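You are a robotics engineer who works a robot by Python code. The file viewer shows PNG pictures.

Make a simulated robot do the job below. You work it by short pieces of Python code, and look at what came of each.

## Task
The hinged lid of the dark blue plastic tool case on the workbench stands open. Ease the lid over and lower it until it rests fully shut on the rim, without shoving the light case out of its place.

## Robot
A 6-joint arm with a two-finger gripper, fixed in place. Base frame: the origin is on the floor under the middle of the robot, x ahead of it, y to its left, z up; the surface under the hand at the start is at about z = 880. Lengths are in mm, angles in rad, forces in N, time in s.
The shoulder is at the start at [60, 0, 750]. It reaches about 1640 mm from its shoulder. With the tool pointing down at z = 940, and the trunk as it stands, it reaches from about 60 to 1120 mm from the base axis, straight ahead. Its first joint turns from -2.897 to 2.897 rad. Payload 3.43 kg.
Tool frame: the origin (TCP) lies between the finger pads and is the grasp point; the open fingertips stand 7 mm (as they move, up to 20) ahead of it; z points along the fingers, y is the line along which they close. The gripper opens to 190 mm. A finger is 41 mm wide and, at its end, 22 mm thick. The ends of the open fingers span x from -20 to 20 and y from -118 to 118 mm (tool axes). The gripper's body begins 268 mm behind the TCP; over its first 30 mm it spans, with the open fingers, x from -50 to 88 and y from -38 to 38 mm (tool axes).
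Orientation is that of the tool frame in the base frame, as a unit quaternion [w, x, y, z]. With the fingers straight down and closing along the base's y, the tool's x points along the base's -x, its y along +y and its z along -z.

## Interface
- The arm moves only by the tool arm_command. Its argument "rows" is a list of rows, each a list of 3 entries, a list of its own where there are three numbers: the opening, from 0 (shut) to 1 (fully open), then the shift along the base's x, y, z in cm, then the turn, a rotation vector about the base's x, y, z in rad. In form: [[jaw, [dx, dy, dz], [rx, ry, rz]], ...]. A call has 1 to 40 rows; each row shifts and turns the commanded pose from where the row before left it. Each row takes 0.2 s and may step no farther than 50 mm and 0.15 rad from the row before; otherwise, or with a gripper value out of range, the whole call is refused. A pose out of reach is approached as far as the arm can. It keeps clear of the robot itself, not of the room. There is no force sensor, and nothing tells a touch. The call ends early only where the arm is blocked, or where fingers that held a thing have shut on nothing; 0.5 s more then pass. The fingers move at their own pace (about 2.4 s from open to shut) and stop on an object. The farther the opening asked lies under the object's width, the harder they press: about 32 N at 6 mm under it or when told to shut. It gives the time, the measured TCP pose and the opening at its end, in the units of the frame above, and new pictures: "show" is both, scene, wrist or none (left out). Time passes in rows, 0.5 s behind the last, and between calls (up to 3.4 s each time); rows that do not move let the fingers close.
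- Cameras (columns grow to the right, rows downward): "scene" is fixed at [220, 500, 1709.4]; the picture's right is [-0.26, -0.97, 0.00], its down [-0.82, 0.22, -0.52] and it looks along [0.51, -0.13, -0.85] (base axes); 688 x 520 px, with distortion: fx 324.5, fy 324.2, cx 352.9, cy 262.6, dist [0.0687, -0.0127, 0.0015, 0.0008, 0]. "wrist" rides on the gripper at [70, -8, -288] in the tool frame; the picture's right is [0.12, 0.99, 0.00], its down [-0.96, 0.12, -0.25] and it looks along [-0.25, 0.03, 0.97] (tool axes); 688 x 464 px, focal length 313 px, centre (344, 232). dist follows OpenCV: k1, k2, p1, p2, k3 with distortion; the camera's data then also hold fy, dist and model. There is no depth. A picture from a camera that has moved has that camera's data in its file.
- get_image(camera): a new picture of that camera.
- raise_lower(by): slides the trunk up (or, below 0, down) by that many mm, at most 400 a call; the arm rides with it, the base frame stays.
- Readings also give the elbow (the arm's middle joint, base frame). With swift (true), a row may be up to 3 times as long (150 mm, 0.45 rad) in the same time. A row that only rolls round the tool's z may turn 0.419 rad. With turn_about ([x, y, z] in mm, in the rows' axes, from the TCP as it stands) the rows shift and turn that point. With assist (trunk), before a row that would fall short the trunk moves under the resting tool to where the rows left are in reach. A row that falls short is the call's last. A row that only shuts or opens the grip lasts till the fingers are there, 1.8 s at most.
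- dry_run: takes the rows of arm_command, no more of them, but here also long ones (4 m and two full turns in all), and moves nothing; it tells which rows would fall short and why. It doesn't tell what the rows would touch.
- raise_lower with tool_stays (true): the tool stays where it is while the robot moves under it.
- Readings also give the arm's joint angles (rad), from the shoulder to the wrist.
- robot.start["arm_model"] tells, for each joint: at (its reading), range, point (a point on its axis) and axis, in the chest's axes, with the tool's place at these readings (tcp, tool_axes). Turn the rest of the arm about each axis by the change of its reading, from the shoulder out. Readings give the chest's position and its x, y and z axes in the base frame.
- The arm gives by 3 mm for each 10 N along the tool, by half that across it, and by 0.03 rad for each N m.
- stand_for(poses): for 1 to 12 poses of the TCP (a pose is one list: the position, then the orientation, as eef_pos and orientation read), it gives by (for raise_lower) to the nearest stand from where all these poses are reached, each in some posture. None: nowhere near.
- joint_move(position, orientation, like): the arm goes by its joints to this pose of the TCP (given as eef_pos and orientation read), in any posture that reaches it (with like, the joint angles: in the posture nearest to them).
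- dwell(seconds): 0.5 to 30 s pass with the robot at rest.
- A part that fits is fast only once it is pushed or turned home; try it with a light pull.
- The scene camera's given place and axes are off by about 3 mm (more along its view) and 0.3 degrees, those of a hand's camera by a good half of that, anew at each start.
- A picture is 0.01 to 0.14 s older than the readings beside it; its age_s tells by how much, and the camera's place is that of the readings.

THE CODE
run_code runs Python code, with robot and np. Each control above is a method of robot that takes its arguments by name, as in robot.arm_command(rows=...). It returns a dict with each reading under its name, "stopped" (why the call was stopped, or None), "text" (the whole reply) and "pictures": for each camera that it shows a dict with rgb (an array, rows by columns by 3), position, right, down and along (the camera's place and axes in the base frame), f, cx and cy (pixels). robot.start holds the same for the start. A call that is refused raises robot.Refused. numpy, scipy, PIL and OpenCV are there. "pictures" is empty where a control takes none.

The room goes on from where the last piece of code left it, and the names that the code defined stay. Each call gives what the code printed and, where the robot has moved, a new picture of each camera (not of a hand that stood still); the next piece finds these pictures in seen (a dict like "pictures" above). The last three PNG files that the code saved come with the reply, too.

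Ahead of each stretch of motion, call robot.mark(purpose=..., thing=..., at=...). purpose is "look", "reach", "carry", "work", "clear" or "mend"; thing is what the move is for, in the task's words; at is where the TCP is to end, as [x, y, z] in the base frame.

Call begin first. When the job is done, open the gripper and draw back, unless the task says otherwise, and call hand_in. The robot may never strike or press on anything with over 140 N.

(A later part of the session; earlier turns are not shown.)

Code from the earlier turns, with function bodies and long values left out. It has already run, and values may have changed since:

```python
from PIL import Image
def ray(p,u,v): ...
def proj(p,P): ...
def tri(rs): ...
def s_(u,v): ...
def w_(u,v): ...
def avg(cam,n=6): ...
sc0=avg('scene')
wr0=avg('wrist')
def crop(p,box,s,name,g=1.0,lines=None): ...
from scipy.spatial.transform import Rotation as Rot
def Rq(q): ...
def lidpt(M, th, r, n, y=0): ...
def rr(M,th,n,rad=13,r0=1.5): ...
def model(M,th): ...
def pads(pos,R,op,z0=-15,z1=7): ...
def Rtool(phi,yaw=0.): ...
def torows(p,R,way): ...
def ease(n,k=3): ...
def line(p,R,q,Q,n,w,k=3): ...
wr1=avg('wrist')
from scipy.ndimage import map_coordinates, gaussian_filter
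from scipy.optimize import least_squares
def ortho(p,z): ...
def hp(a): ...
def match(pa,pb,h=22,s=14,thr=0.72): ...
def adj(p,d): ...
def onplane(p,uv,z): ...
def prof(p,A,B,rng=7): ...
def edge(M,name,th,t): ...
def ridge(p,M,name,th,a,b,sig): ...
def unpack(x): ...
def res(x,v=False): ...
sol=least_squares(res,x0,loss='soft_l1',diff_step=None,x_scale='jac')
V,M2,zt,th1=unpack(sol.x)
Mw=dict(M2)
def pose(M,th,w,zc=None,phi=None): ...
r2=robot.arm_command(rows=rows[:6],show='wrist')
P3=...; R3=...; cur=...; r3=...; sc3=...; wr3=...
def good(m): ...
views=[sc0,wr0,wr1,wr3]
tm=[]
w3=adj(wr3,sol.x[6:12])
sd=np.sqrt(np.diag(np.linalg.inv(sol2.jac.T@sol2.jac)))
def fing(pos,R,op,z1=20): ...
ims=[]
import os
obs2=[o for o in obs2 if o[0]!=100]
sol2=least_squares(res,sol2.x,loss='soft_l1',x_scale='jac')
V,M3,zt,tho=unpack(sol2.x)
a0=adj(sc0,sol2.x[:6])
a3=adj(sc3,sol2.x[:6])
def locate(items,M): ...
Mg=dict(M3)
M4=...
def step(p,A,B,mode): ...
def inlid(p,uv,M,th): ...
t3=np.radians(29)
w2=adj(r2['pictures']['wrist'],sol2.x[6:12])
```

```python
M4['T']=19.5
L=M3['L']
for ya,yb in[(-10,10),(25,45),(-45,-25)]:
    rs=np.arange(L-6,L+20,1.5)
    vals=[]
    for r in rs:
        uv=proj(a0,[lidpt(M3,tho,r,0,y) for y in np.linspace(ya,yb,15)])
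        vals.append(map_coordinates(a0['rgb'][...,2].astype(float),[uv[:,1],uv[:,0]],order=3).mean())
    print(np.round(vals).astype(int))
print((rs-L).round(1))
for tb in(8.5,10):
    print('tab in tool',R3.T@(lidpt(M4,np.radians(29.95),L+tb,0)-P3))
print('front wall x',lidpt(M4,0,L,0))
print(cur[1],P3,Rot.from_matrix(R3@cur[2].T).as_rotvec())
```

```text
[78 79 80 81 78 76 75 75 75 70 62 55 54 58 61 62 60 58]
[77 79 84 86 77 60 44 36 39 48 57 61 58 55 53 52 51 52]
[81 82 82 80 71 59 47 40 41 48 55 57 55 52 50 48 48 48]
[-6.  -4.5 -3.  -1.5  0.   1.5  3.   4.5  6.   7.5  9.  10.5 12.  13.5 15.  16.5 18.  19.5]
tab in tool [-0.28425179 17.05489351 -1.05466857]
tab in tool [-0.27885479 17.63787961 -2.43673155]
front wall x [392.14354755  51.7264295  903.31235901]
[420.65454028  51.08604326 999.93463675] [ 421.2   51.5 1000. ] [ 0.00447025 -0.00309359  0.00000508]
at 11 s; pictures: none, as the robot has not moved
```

```python
Mw=dict(M4);Mw.update(tab=9.,yaw=0.,yc=51.5)
def pose2(M,th,w,zc,phi):
    R=Rtool(phi);A=lidpt(M,np.radians(th),M['L']+M['tab'],0)
    return (w,A-zc*R[:,2]-(w/2+2.9)*R[:,1]+(np.array([420.65,51.09,999.93])-P3),R)
print(pose2(Mw,29.95,28.7,-1.5,37)[1],cur[1])
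way=[]
for d in(1,2.7,5):   # pure turn about the hinge while the fingers widen
    _,p,R=pose2(Mw,29.95-d,28.7,-1.5,37+d);way.append((46,p,R))
for th,zc in[(19.3,3.2),(16.8,4.4),(14.4,5.6),(12.2,6.7),(10.2,7.7),(8.5,8.5),(7.3,9.1),(6.5,9.5)]:
    way.append(pose2(Mw,th,46,zc,42))
for w,p,R in way: print(w,p.round(1))
robot.mark(purpose='work',thing='lid of the tool case',at=pose2(Mw,0,46,12.5,42)[1].round(1).tolist())
r4=robot.arm_command(rows=torows(cur[1],cur[2],way));print(r4['text']);cur=way[-1]
a4=adj(avg('scene'),sol2.x[:6]);w4=adj(avg('wrist'),sol2.x[6:12])
P4=np.array(r4['eef_pos']);R4=Rq(r4['orientation'])
crop(a4,(430,260,570,370),7,'a.png',0.6,model(M4,6.5)+fing(P4,R4,r4['opening']))
crop(w4,(270,80,440,350),4,'b.png',0.8,model(M4,6.5))
crop(a4,(490,300,550,365),16,'c.png',0.6)
```

```text
[420.66636784  51.09       999.89869219] [420.65454028  51.08604326 999.93463675]
46 [419.   51.1 997.5]
46 [416.3  51.1 993.3]
46 [412.8  51.1 987.6]
46 [409.5  51.1 980.9]
46 [406.4  51.1 974.5]
46 [403.6  51.1 968.3]
46 [401.3  51.1 962.6]
46 [399.5  51.1 957.3]
46 [398.1  51.1 952.8]
46 [397.2  51.1 949.6]
46 [396.6  51.1 947.5]
time_s: 13.2
eef_pos: [396.0, 51.6, 947.1]
orientation: [-0.254, 0.661, -0.658, 0.254]
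opening: 46.1
joint angles: [-0.724, -0.726, 0.0, 2.498, -0.616, 0.876, -0.567]
elbow: [-266.7, -285.9, 1312.3]
joints allow a turn about the tool's z of: [3.491, -2.443]
trunk travel left (down, up): [-125.0, 115.0]
chest position: [-0.1, -0.1, 751.0]
chest axes: [[1.0, 0.0, 0.0], [0.0, 1.0, 0.0001], [0.0, -0.0001, 1.0]]
at 13 s; pictures: scene, wrist, a.png, b.png, c.png
```

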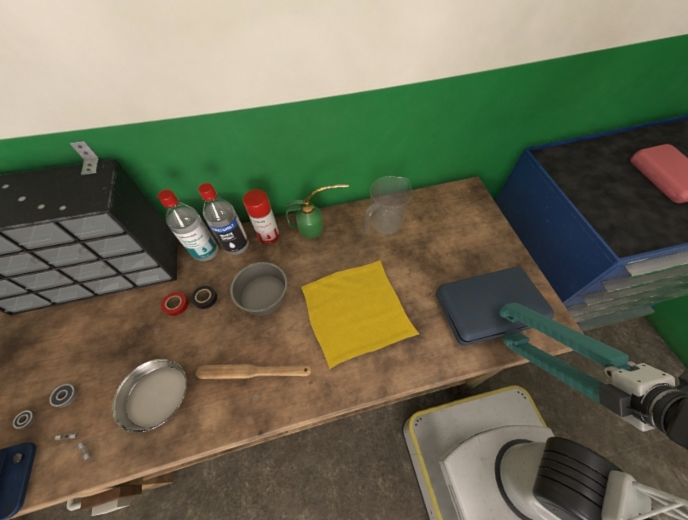

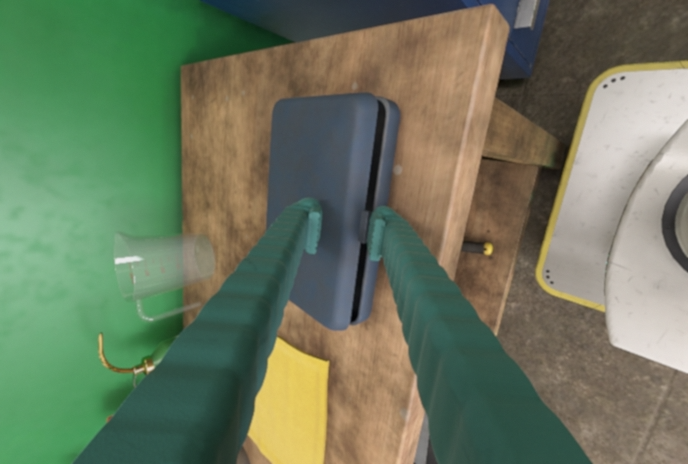

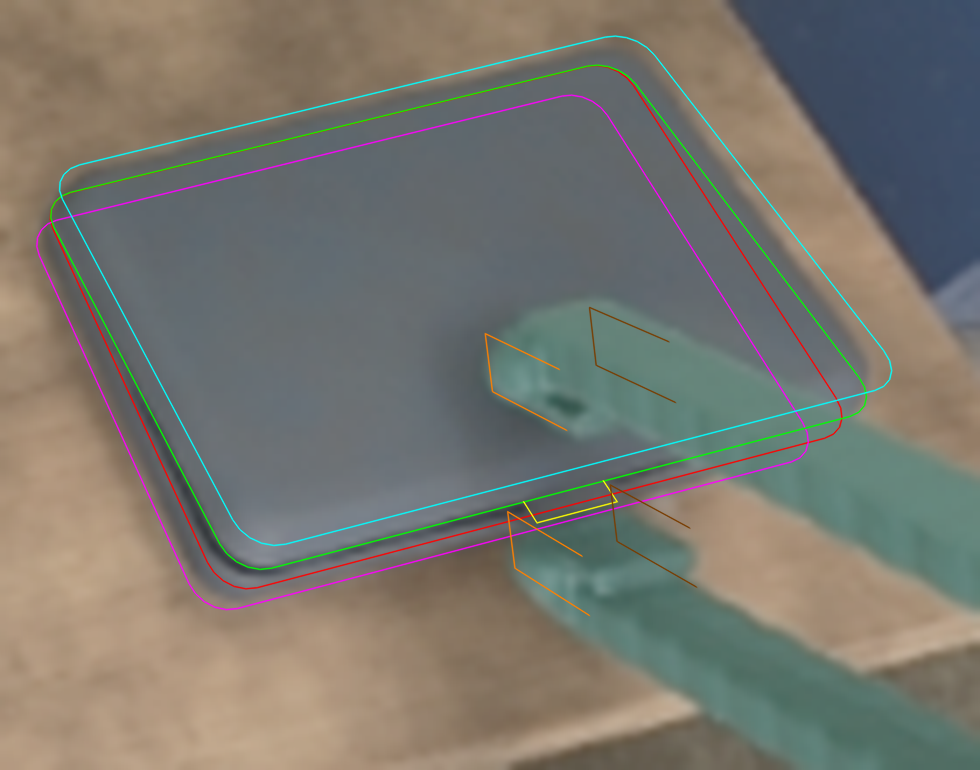

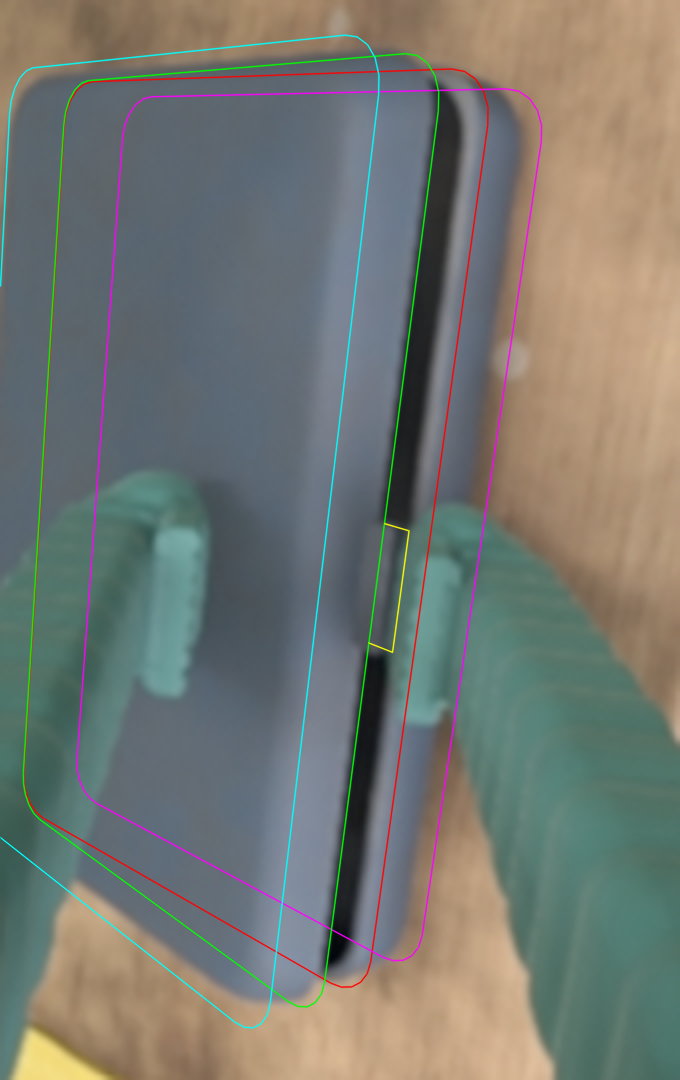

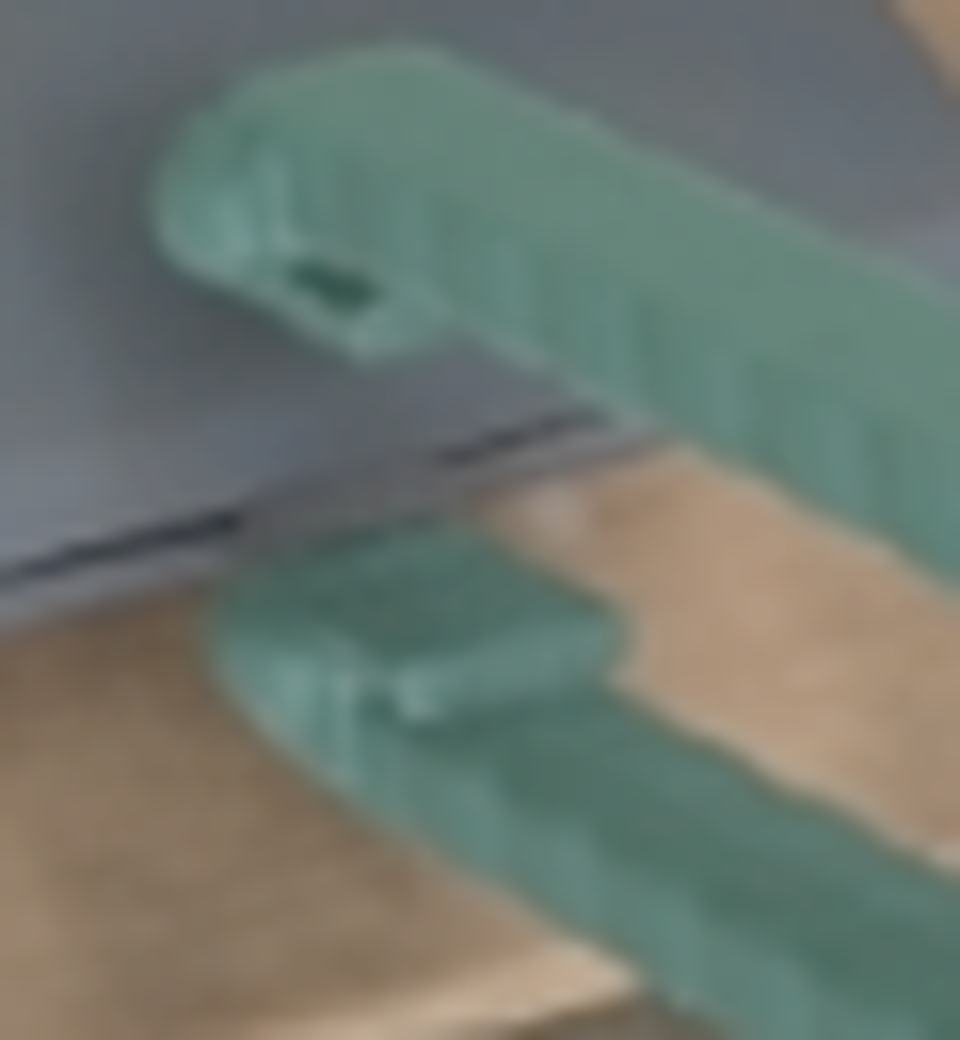

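```python
m=good(match(V[1],w4));print(len(m),np.median([q[3] for q in m],0),[ (q[2][:2],q[3][:2].round(1)) for q in m if q[2][0]<450][:6])
Mg=dict(M4);Mg['hx']+=2
# inner edge of the base's front rim (dark gap -> bright rim) and the lid's lower edge
def gapedges(p,M,th,ya,yb):
    s,v,c,n=prof(p,lidpt(M,th/2,M['L'],0,ya),lidpt(M,th/2,M['L'],0,yb),12)
    d=gaussian_filter(v[:,2],3,order=1);e=[c+s[d.argmax()]*n,c+s[d.argmin()]*n]
    return sorted(e,key=lambda u:u[0])
for ya,yb in[(-100,-70),(-65,-35),(35,65),(70,100)]:
    el,er=gapedges(w4,Mg,np.radians(5.5),ya,yb)
    q=onplane(w4,er,M4['hz'])[0]
    o,d=inlid(w4,el,Mg,np.radians(6));n=o[1]+d[1]*(Mg['L']-o[0])/d[0]
    print('now',q.round(1),'angle',6+np.degrees(n/Mg['L']))
for ya,yb in[(-100,-70),(-65,-35)]:
    s,v,c,n=prof(V[3],lidpt(M4,0,M4['L']-3,0,ya),lidpt(M4,0,M4['L']-3,0,yb),4)
    d=np.abs(gaussian_filter(v[:,2],3,order=1));print('before',onplane(V[3],c+s[d.argmax()]*n,M4['hz'])[0].round(1))
for p in(a0,a3,a4):
    print('scene foot',[onplane(p,step(p,lidpt(M4,0,M4['L'],-20,ya),lidpt(M4,0,M4['L'],-20,yb),'c'),884)[0].round(1) for ya,yb in[(40,70),(70,105)]])
for th in(5,5.5,6): print(th,R4.T@(lidpt(Mg,np.radians(th),L+9,0)-P4))
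crop(w4,(335,190,405,280),11,'a.png',0.8)
```

```text
133 [4.60241321 0.06323469 0.        ] [(array([380., 284.]), array([2.2, 1.8])), (array([380., 306.]), array([2.4, 2. ])), (array([402., 240.]), array([2.2, 1.5])), (array([402., 262.]), array([2.5, 1.6])), (array([402., 284.]), array([2.5, 1.8])), (array([402., 306.]), array([2.5, 1.8]))]
now [399.1 -33.7 903.3] angle 6.20459575841946
now [399.    2.3 903.3] angle 6.19851784509434
now [398.7 105.2 903.3] angle 6.242138409340758
now [398.4 141.2 903.3] angle 6.3257298581208605
before [395.5 -33.2 903.3]
before [395.2   1.8 903.3]
scene foot [array([395.3, 106.2, 884. ]), array([395.6, 138.7, 884. ])]
scene foot [array([391.4, 107.1, 884. ]), array([391.4, 139.5, 884. ])]
scene foot [array([391.9, 107. , 884. ]), array([391.9, 139.4, 884. ])]
5 [-0.15413118 26.6853555  14.31500496]
5.5 [-0.15219704 25.56027681 13.27961618]
6 [-0.15030177 24.4262056  12.25408479]
at 13 s; pictures: a.png
```

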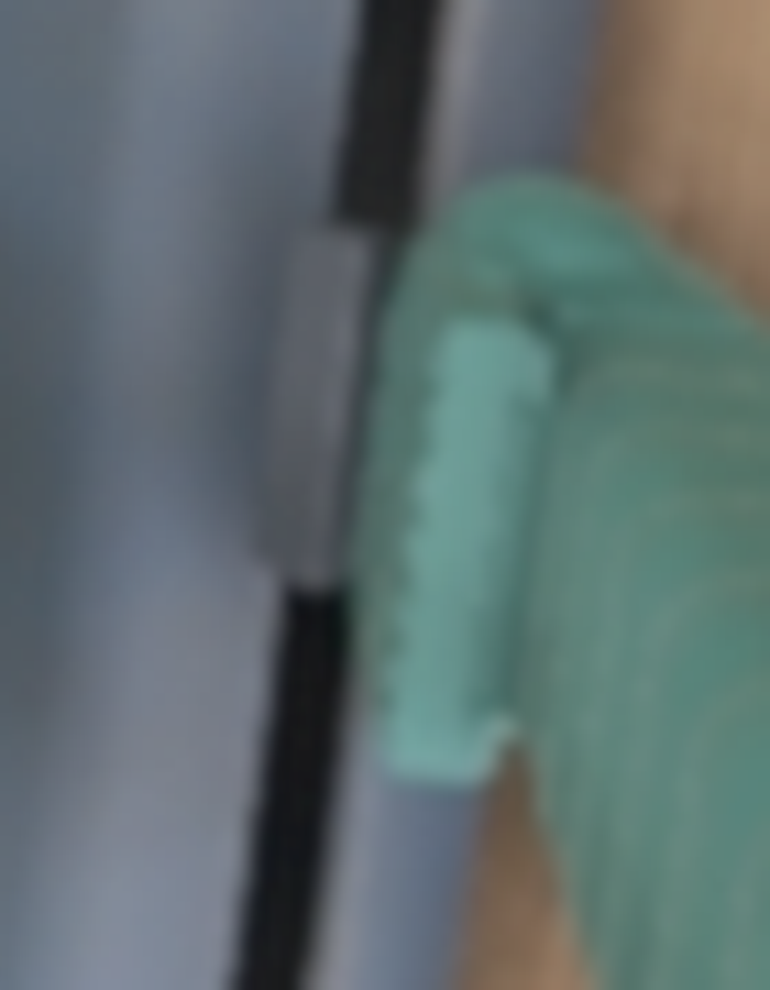

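```python
ua=np.array([q[0] for q in m]);ub=np.array([q[1] for q in m]);G=onplane(V[1],ua,zt)
s=least_squares(lambda x:np.r_[(proj(adj(w4,x),G)-ub).ravel()/.2,x/[1.5,1.5,1.5,.3,.3,.3]],np.zeros(6),loss='soft_l1');print(s.x.round(2),s.fun.std())
w4c=adj(w4,s.x)
Cm=lambda p:np.stack([p['right'],p['down'],p['along']],1)
# tool pose carried along with the camera from view 3
D=Cm(w4c)@Cm(V[3]).T;P4c=w4c['position']+D@(P3-V[3]['position']);R4c=D@R3
print(P4c,P4,cur[1])
Mg=dict(M4);Mg['hx']+=.4
for ya,yb in[(-100,-70),(-65,-35),(35,65),(70,100)]:
    el,er=gapedges(w4c,Mg,np.radians(6),ya,yb)
    q=onplane(w4c,er,M4['hz'])[0]
    o,d=inlid(w4c,el,Mg,np.radians(6));n=o[1]+d[1]*(Mg['L']-o[0])/d[0];t4=6+np.degrees(n/Mg['L'])
    print('now',q.round(1),'angle',t4)
print(R4c.T@(lidpt(Mg,np.radians(t4),L+9,0)-P4c))
for y,z in[(25.9,19.5),(23,19.5),(47.9,19.5),(45,17),(-23,19.5)]: print((y,z),(P4c+R4c@[0,y,z]).round(1))
```

```text
[ 1.22  0.29 -0.16  0.03  0.12 -0.06] 0.5768293536014223
[395.20378722  51.90387147 947.83610163] [396.   51.6 947.1] [396.60676279  51.09       947.46714914]
now [396.9 -33.7 903.3] angle 5.947433537363311
now [396.7   2.3 903.3] angle 5.928105019596801
now [396.2 105.2 903.3] angle 5.9339305852770545
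now [395.9 141.2 903.3] angle 5.950403369325325
[ 0.15989073 25.61861807 12.38550173]
(25.9, 19.5) [389.   51.8 916. ]
(23, 19.5) [391.2  51.9 917.9]
(47.9, 19.5) [372.7  51.8 901.3]
(45, 17) [373.2  51.8 905.1]
(-23, 19.5) [425.3  52.  948.8]
at 13 s; pictures: none, as the robot has not moved
```

```python
p,R=cur[1],cur[2]
way=[(46,p+np.array([dx,0,dz]),R) for dx,dz in[(-.2,-1.5),(-.5,-4.5),(-.8,-8),(-1.0,-11.3),(-1.1,-14),(-1.2,-16),(-1.5,-17.5),(-2.3,-18.4),(-3.6,-18.7)]]
pe=way[-1][1]
out=[(46,pe+[-10,0,3],R),(46,pe+[-25,0,35],Rtool(38)),(190,pe+[-15,0,150],Rtool(20))]
print(robot.dry_run(rows=torows(p,R,way+out))['text'])
robot.mark(purpose='work',thing='lid of the tool case',at=pe.round(1).tolist())
r5=robot.arm_command(rows=torows(p,R,way));print(r5['text']);cur=way[-1]
a5=adj(avg('scene'),sol2.x[:6]);w5=adj(avg('wrist'),sol2.x[6:12])
crop(a5,(430,260,570,370),7,'a.png',0.6)
crop(w5,(250,80,430,350),4,'b.png',0.8)
print('scene foot',[onplane(a5,step(a5,lidpt(M4,0,M4['L'],-20,ya),lidpt(M4,0,M4['L'],-20,yb),'c'),884)[0].round(1) for ya,yb in[(40,70),(70,105)]])
```

```text
every row is in reach
time_s: 15.3
eef_pos: [393.8, 51.1, 928.4]
orientation: [-0.254, 0.661, -0.658, 0.254]
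opening: 46.1
joint angles: [-0.745, -0.724, 0.0, 2.534, -0.646, 0.857, -0.515]
elbow: [-257.9, -291.7, 1311.2]
joints allow a turn about the tool's z of: [3.491, -2.443]
trunk travel left (down, up): [-125.0, 115.0]
chest position: [0.0, -0.3, 751.0]
chest axes: [[1.0, 0.0, -0.0001], [0.0, 1.0, 0.0004], [0.0001, -0.0004, 1.0]]
scene foot [array([392.6, 106.8, 884. ]), array([392.6, 139.3, 884. ])]
at 15 s; pictures: scene, wrist, a.png, b.png
```

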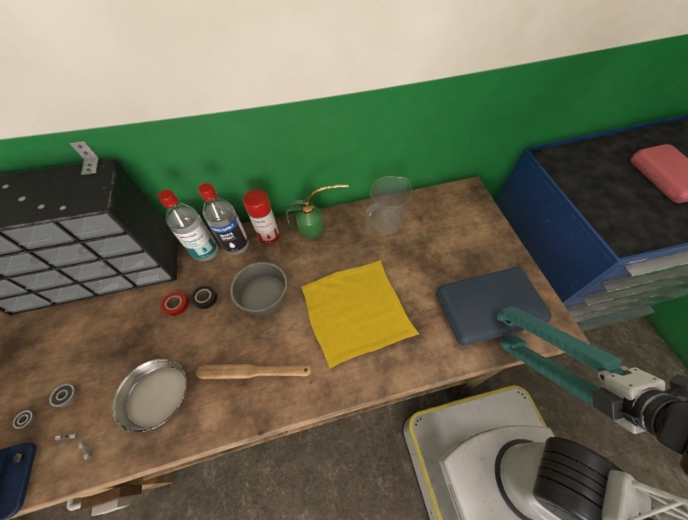

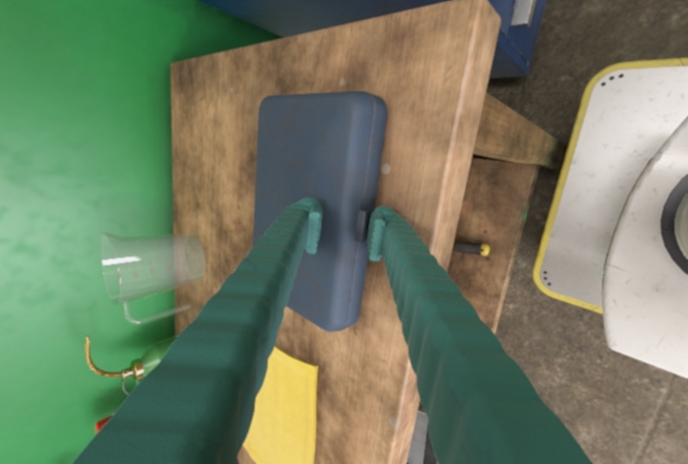

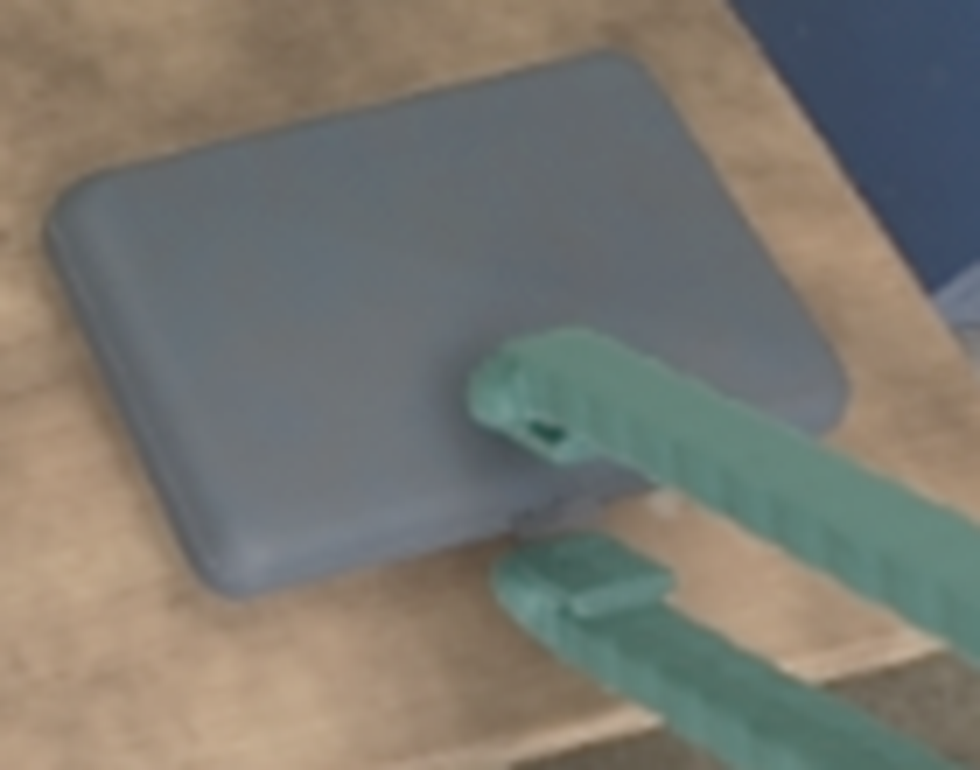

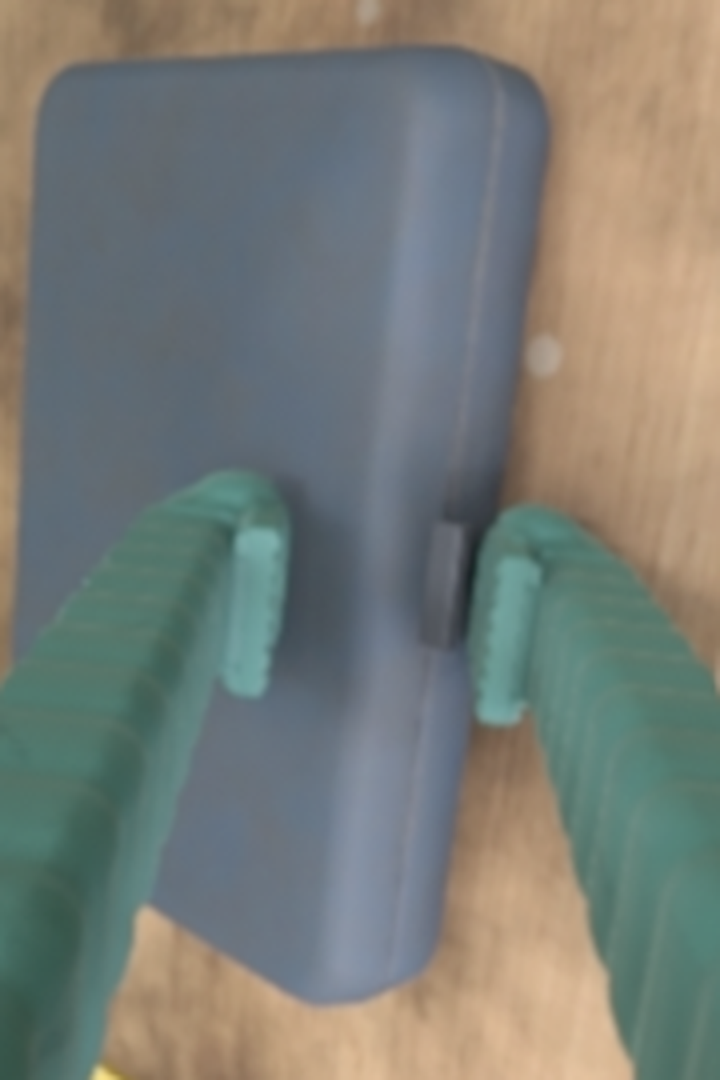

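```python
p,R=cur[1],cur[2]
plan=[(46,-4,1,42),(46,-10,6,41.5),(46,-17,17,40),(190,-22,35,37.5),(190,-24,58,34.5),(190,-24,83,31),(190,-22,108,27.5),(190,-20,130,24.5),(190,-18,147,22),(190,-16,158,20.7),(190,-15,163,20)]
way=[(w,p+np.array([dx,0,dz]),Rtool(ph)) for w,dx,dz,ph in plan]
rows=torows(p,R,way)
t=robot.dry_run(rows=rows)['text'];print(t)
if 'every row' in t:
    robot.mark(purpose='clear',thing='lid of the tool case',at=way[-1][1].round(1).tolist())
    r6=robot.arm_command(rows=rows);print(r6['text']);cur=way[-1]
    a6=adj(avg('scene'),sol2.x[:6]);w6=adj(avg('wrist'),sol2.x[6:12])
    crop(a6,(430,260,570,370),7,'a.png',0.6,model(M4,0))
    crop(w6,(220,100,430,330),4,'b.png',0.8)
    print('scene foot',[onplane(a6,step(a6,lidpt(M4,0,M4['L'],-20,ya),lidpt(M4,0,M4['L'],-20,yb),'c'),884)[0].round(1) for ya,yb in[(40,70),(70,105)]])
```

```text
every row is in reach
time_s: 18.0
eef_pos: [376.8, 51.0, 1090.5]
orientation: [-0.124, 0.698, -0.695, 0.121]
opening: 178.8
joint angles: [-0.271, -0.539, 0.0, 2.009, -0.089, 1.335, -1.299]
elbow: [-251.5, -83.3, 1381.7]
joints allow a turn about the tool's z of: [4.189, -1.745]
trunk travel left (down, up): [-125.0, 115.0]
chest position: [-0.1, 0.1, 751.0]
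chest axes: [[1.0, 0.0, 0.0], [0.0, 1.0, -0.0002], [0.0, 0.0002, 1.0]]
scene foot [array([392.6, 106.8, 884. ]), array([392.4, 139.3, 884. ])]
at 18 s; pictures: scene, wrist, a.png, b.png
```

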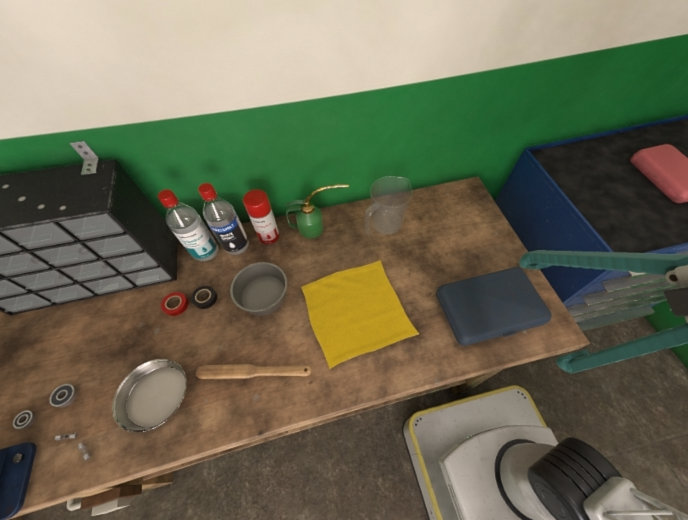

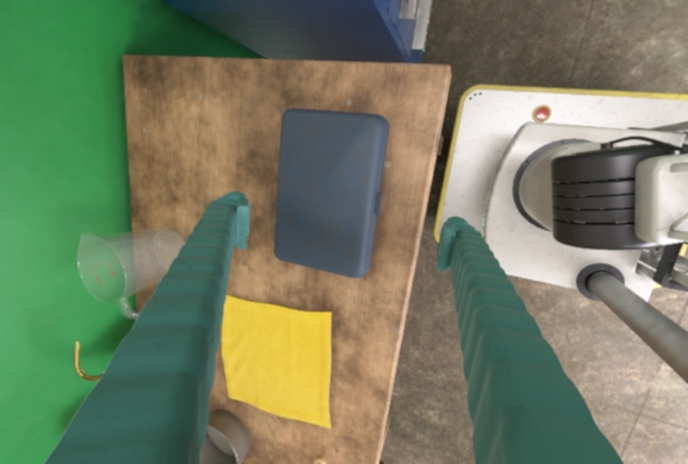

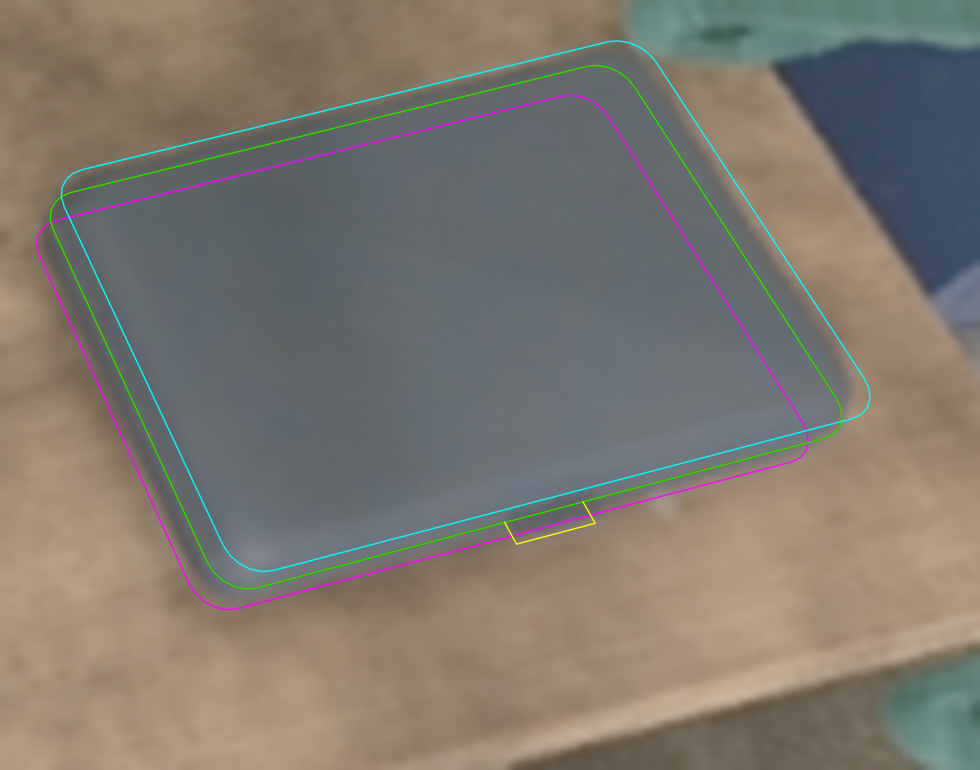

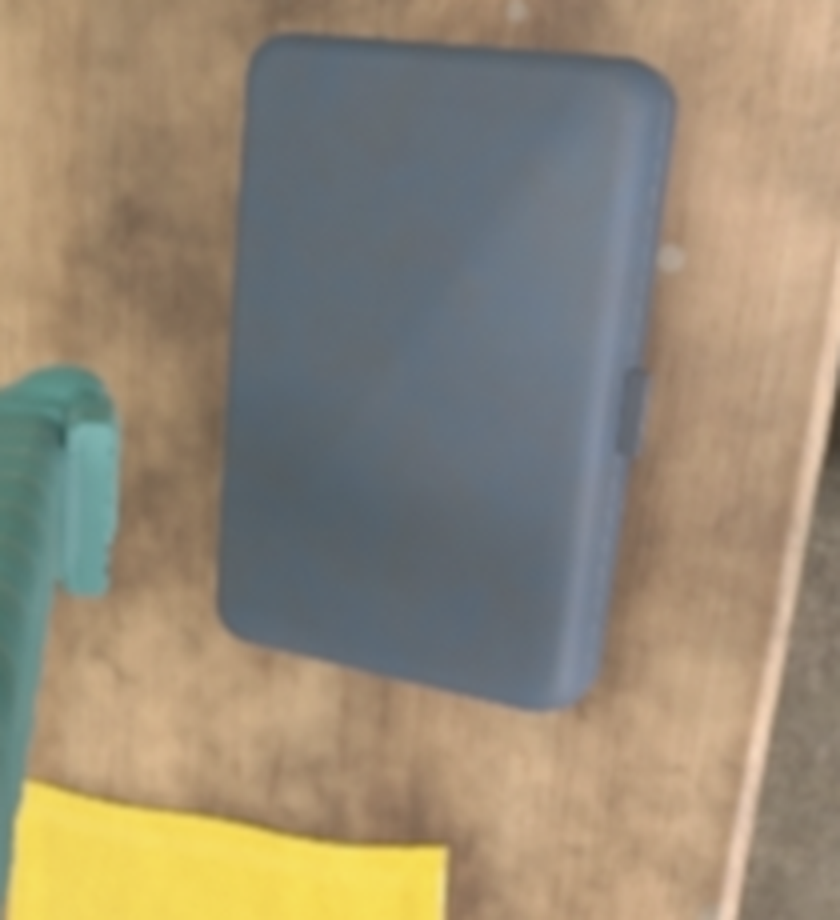

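Request:
hand_in()

```text
Handed in.
```

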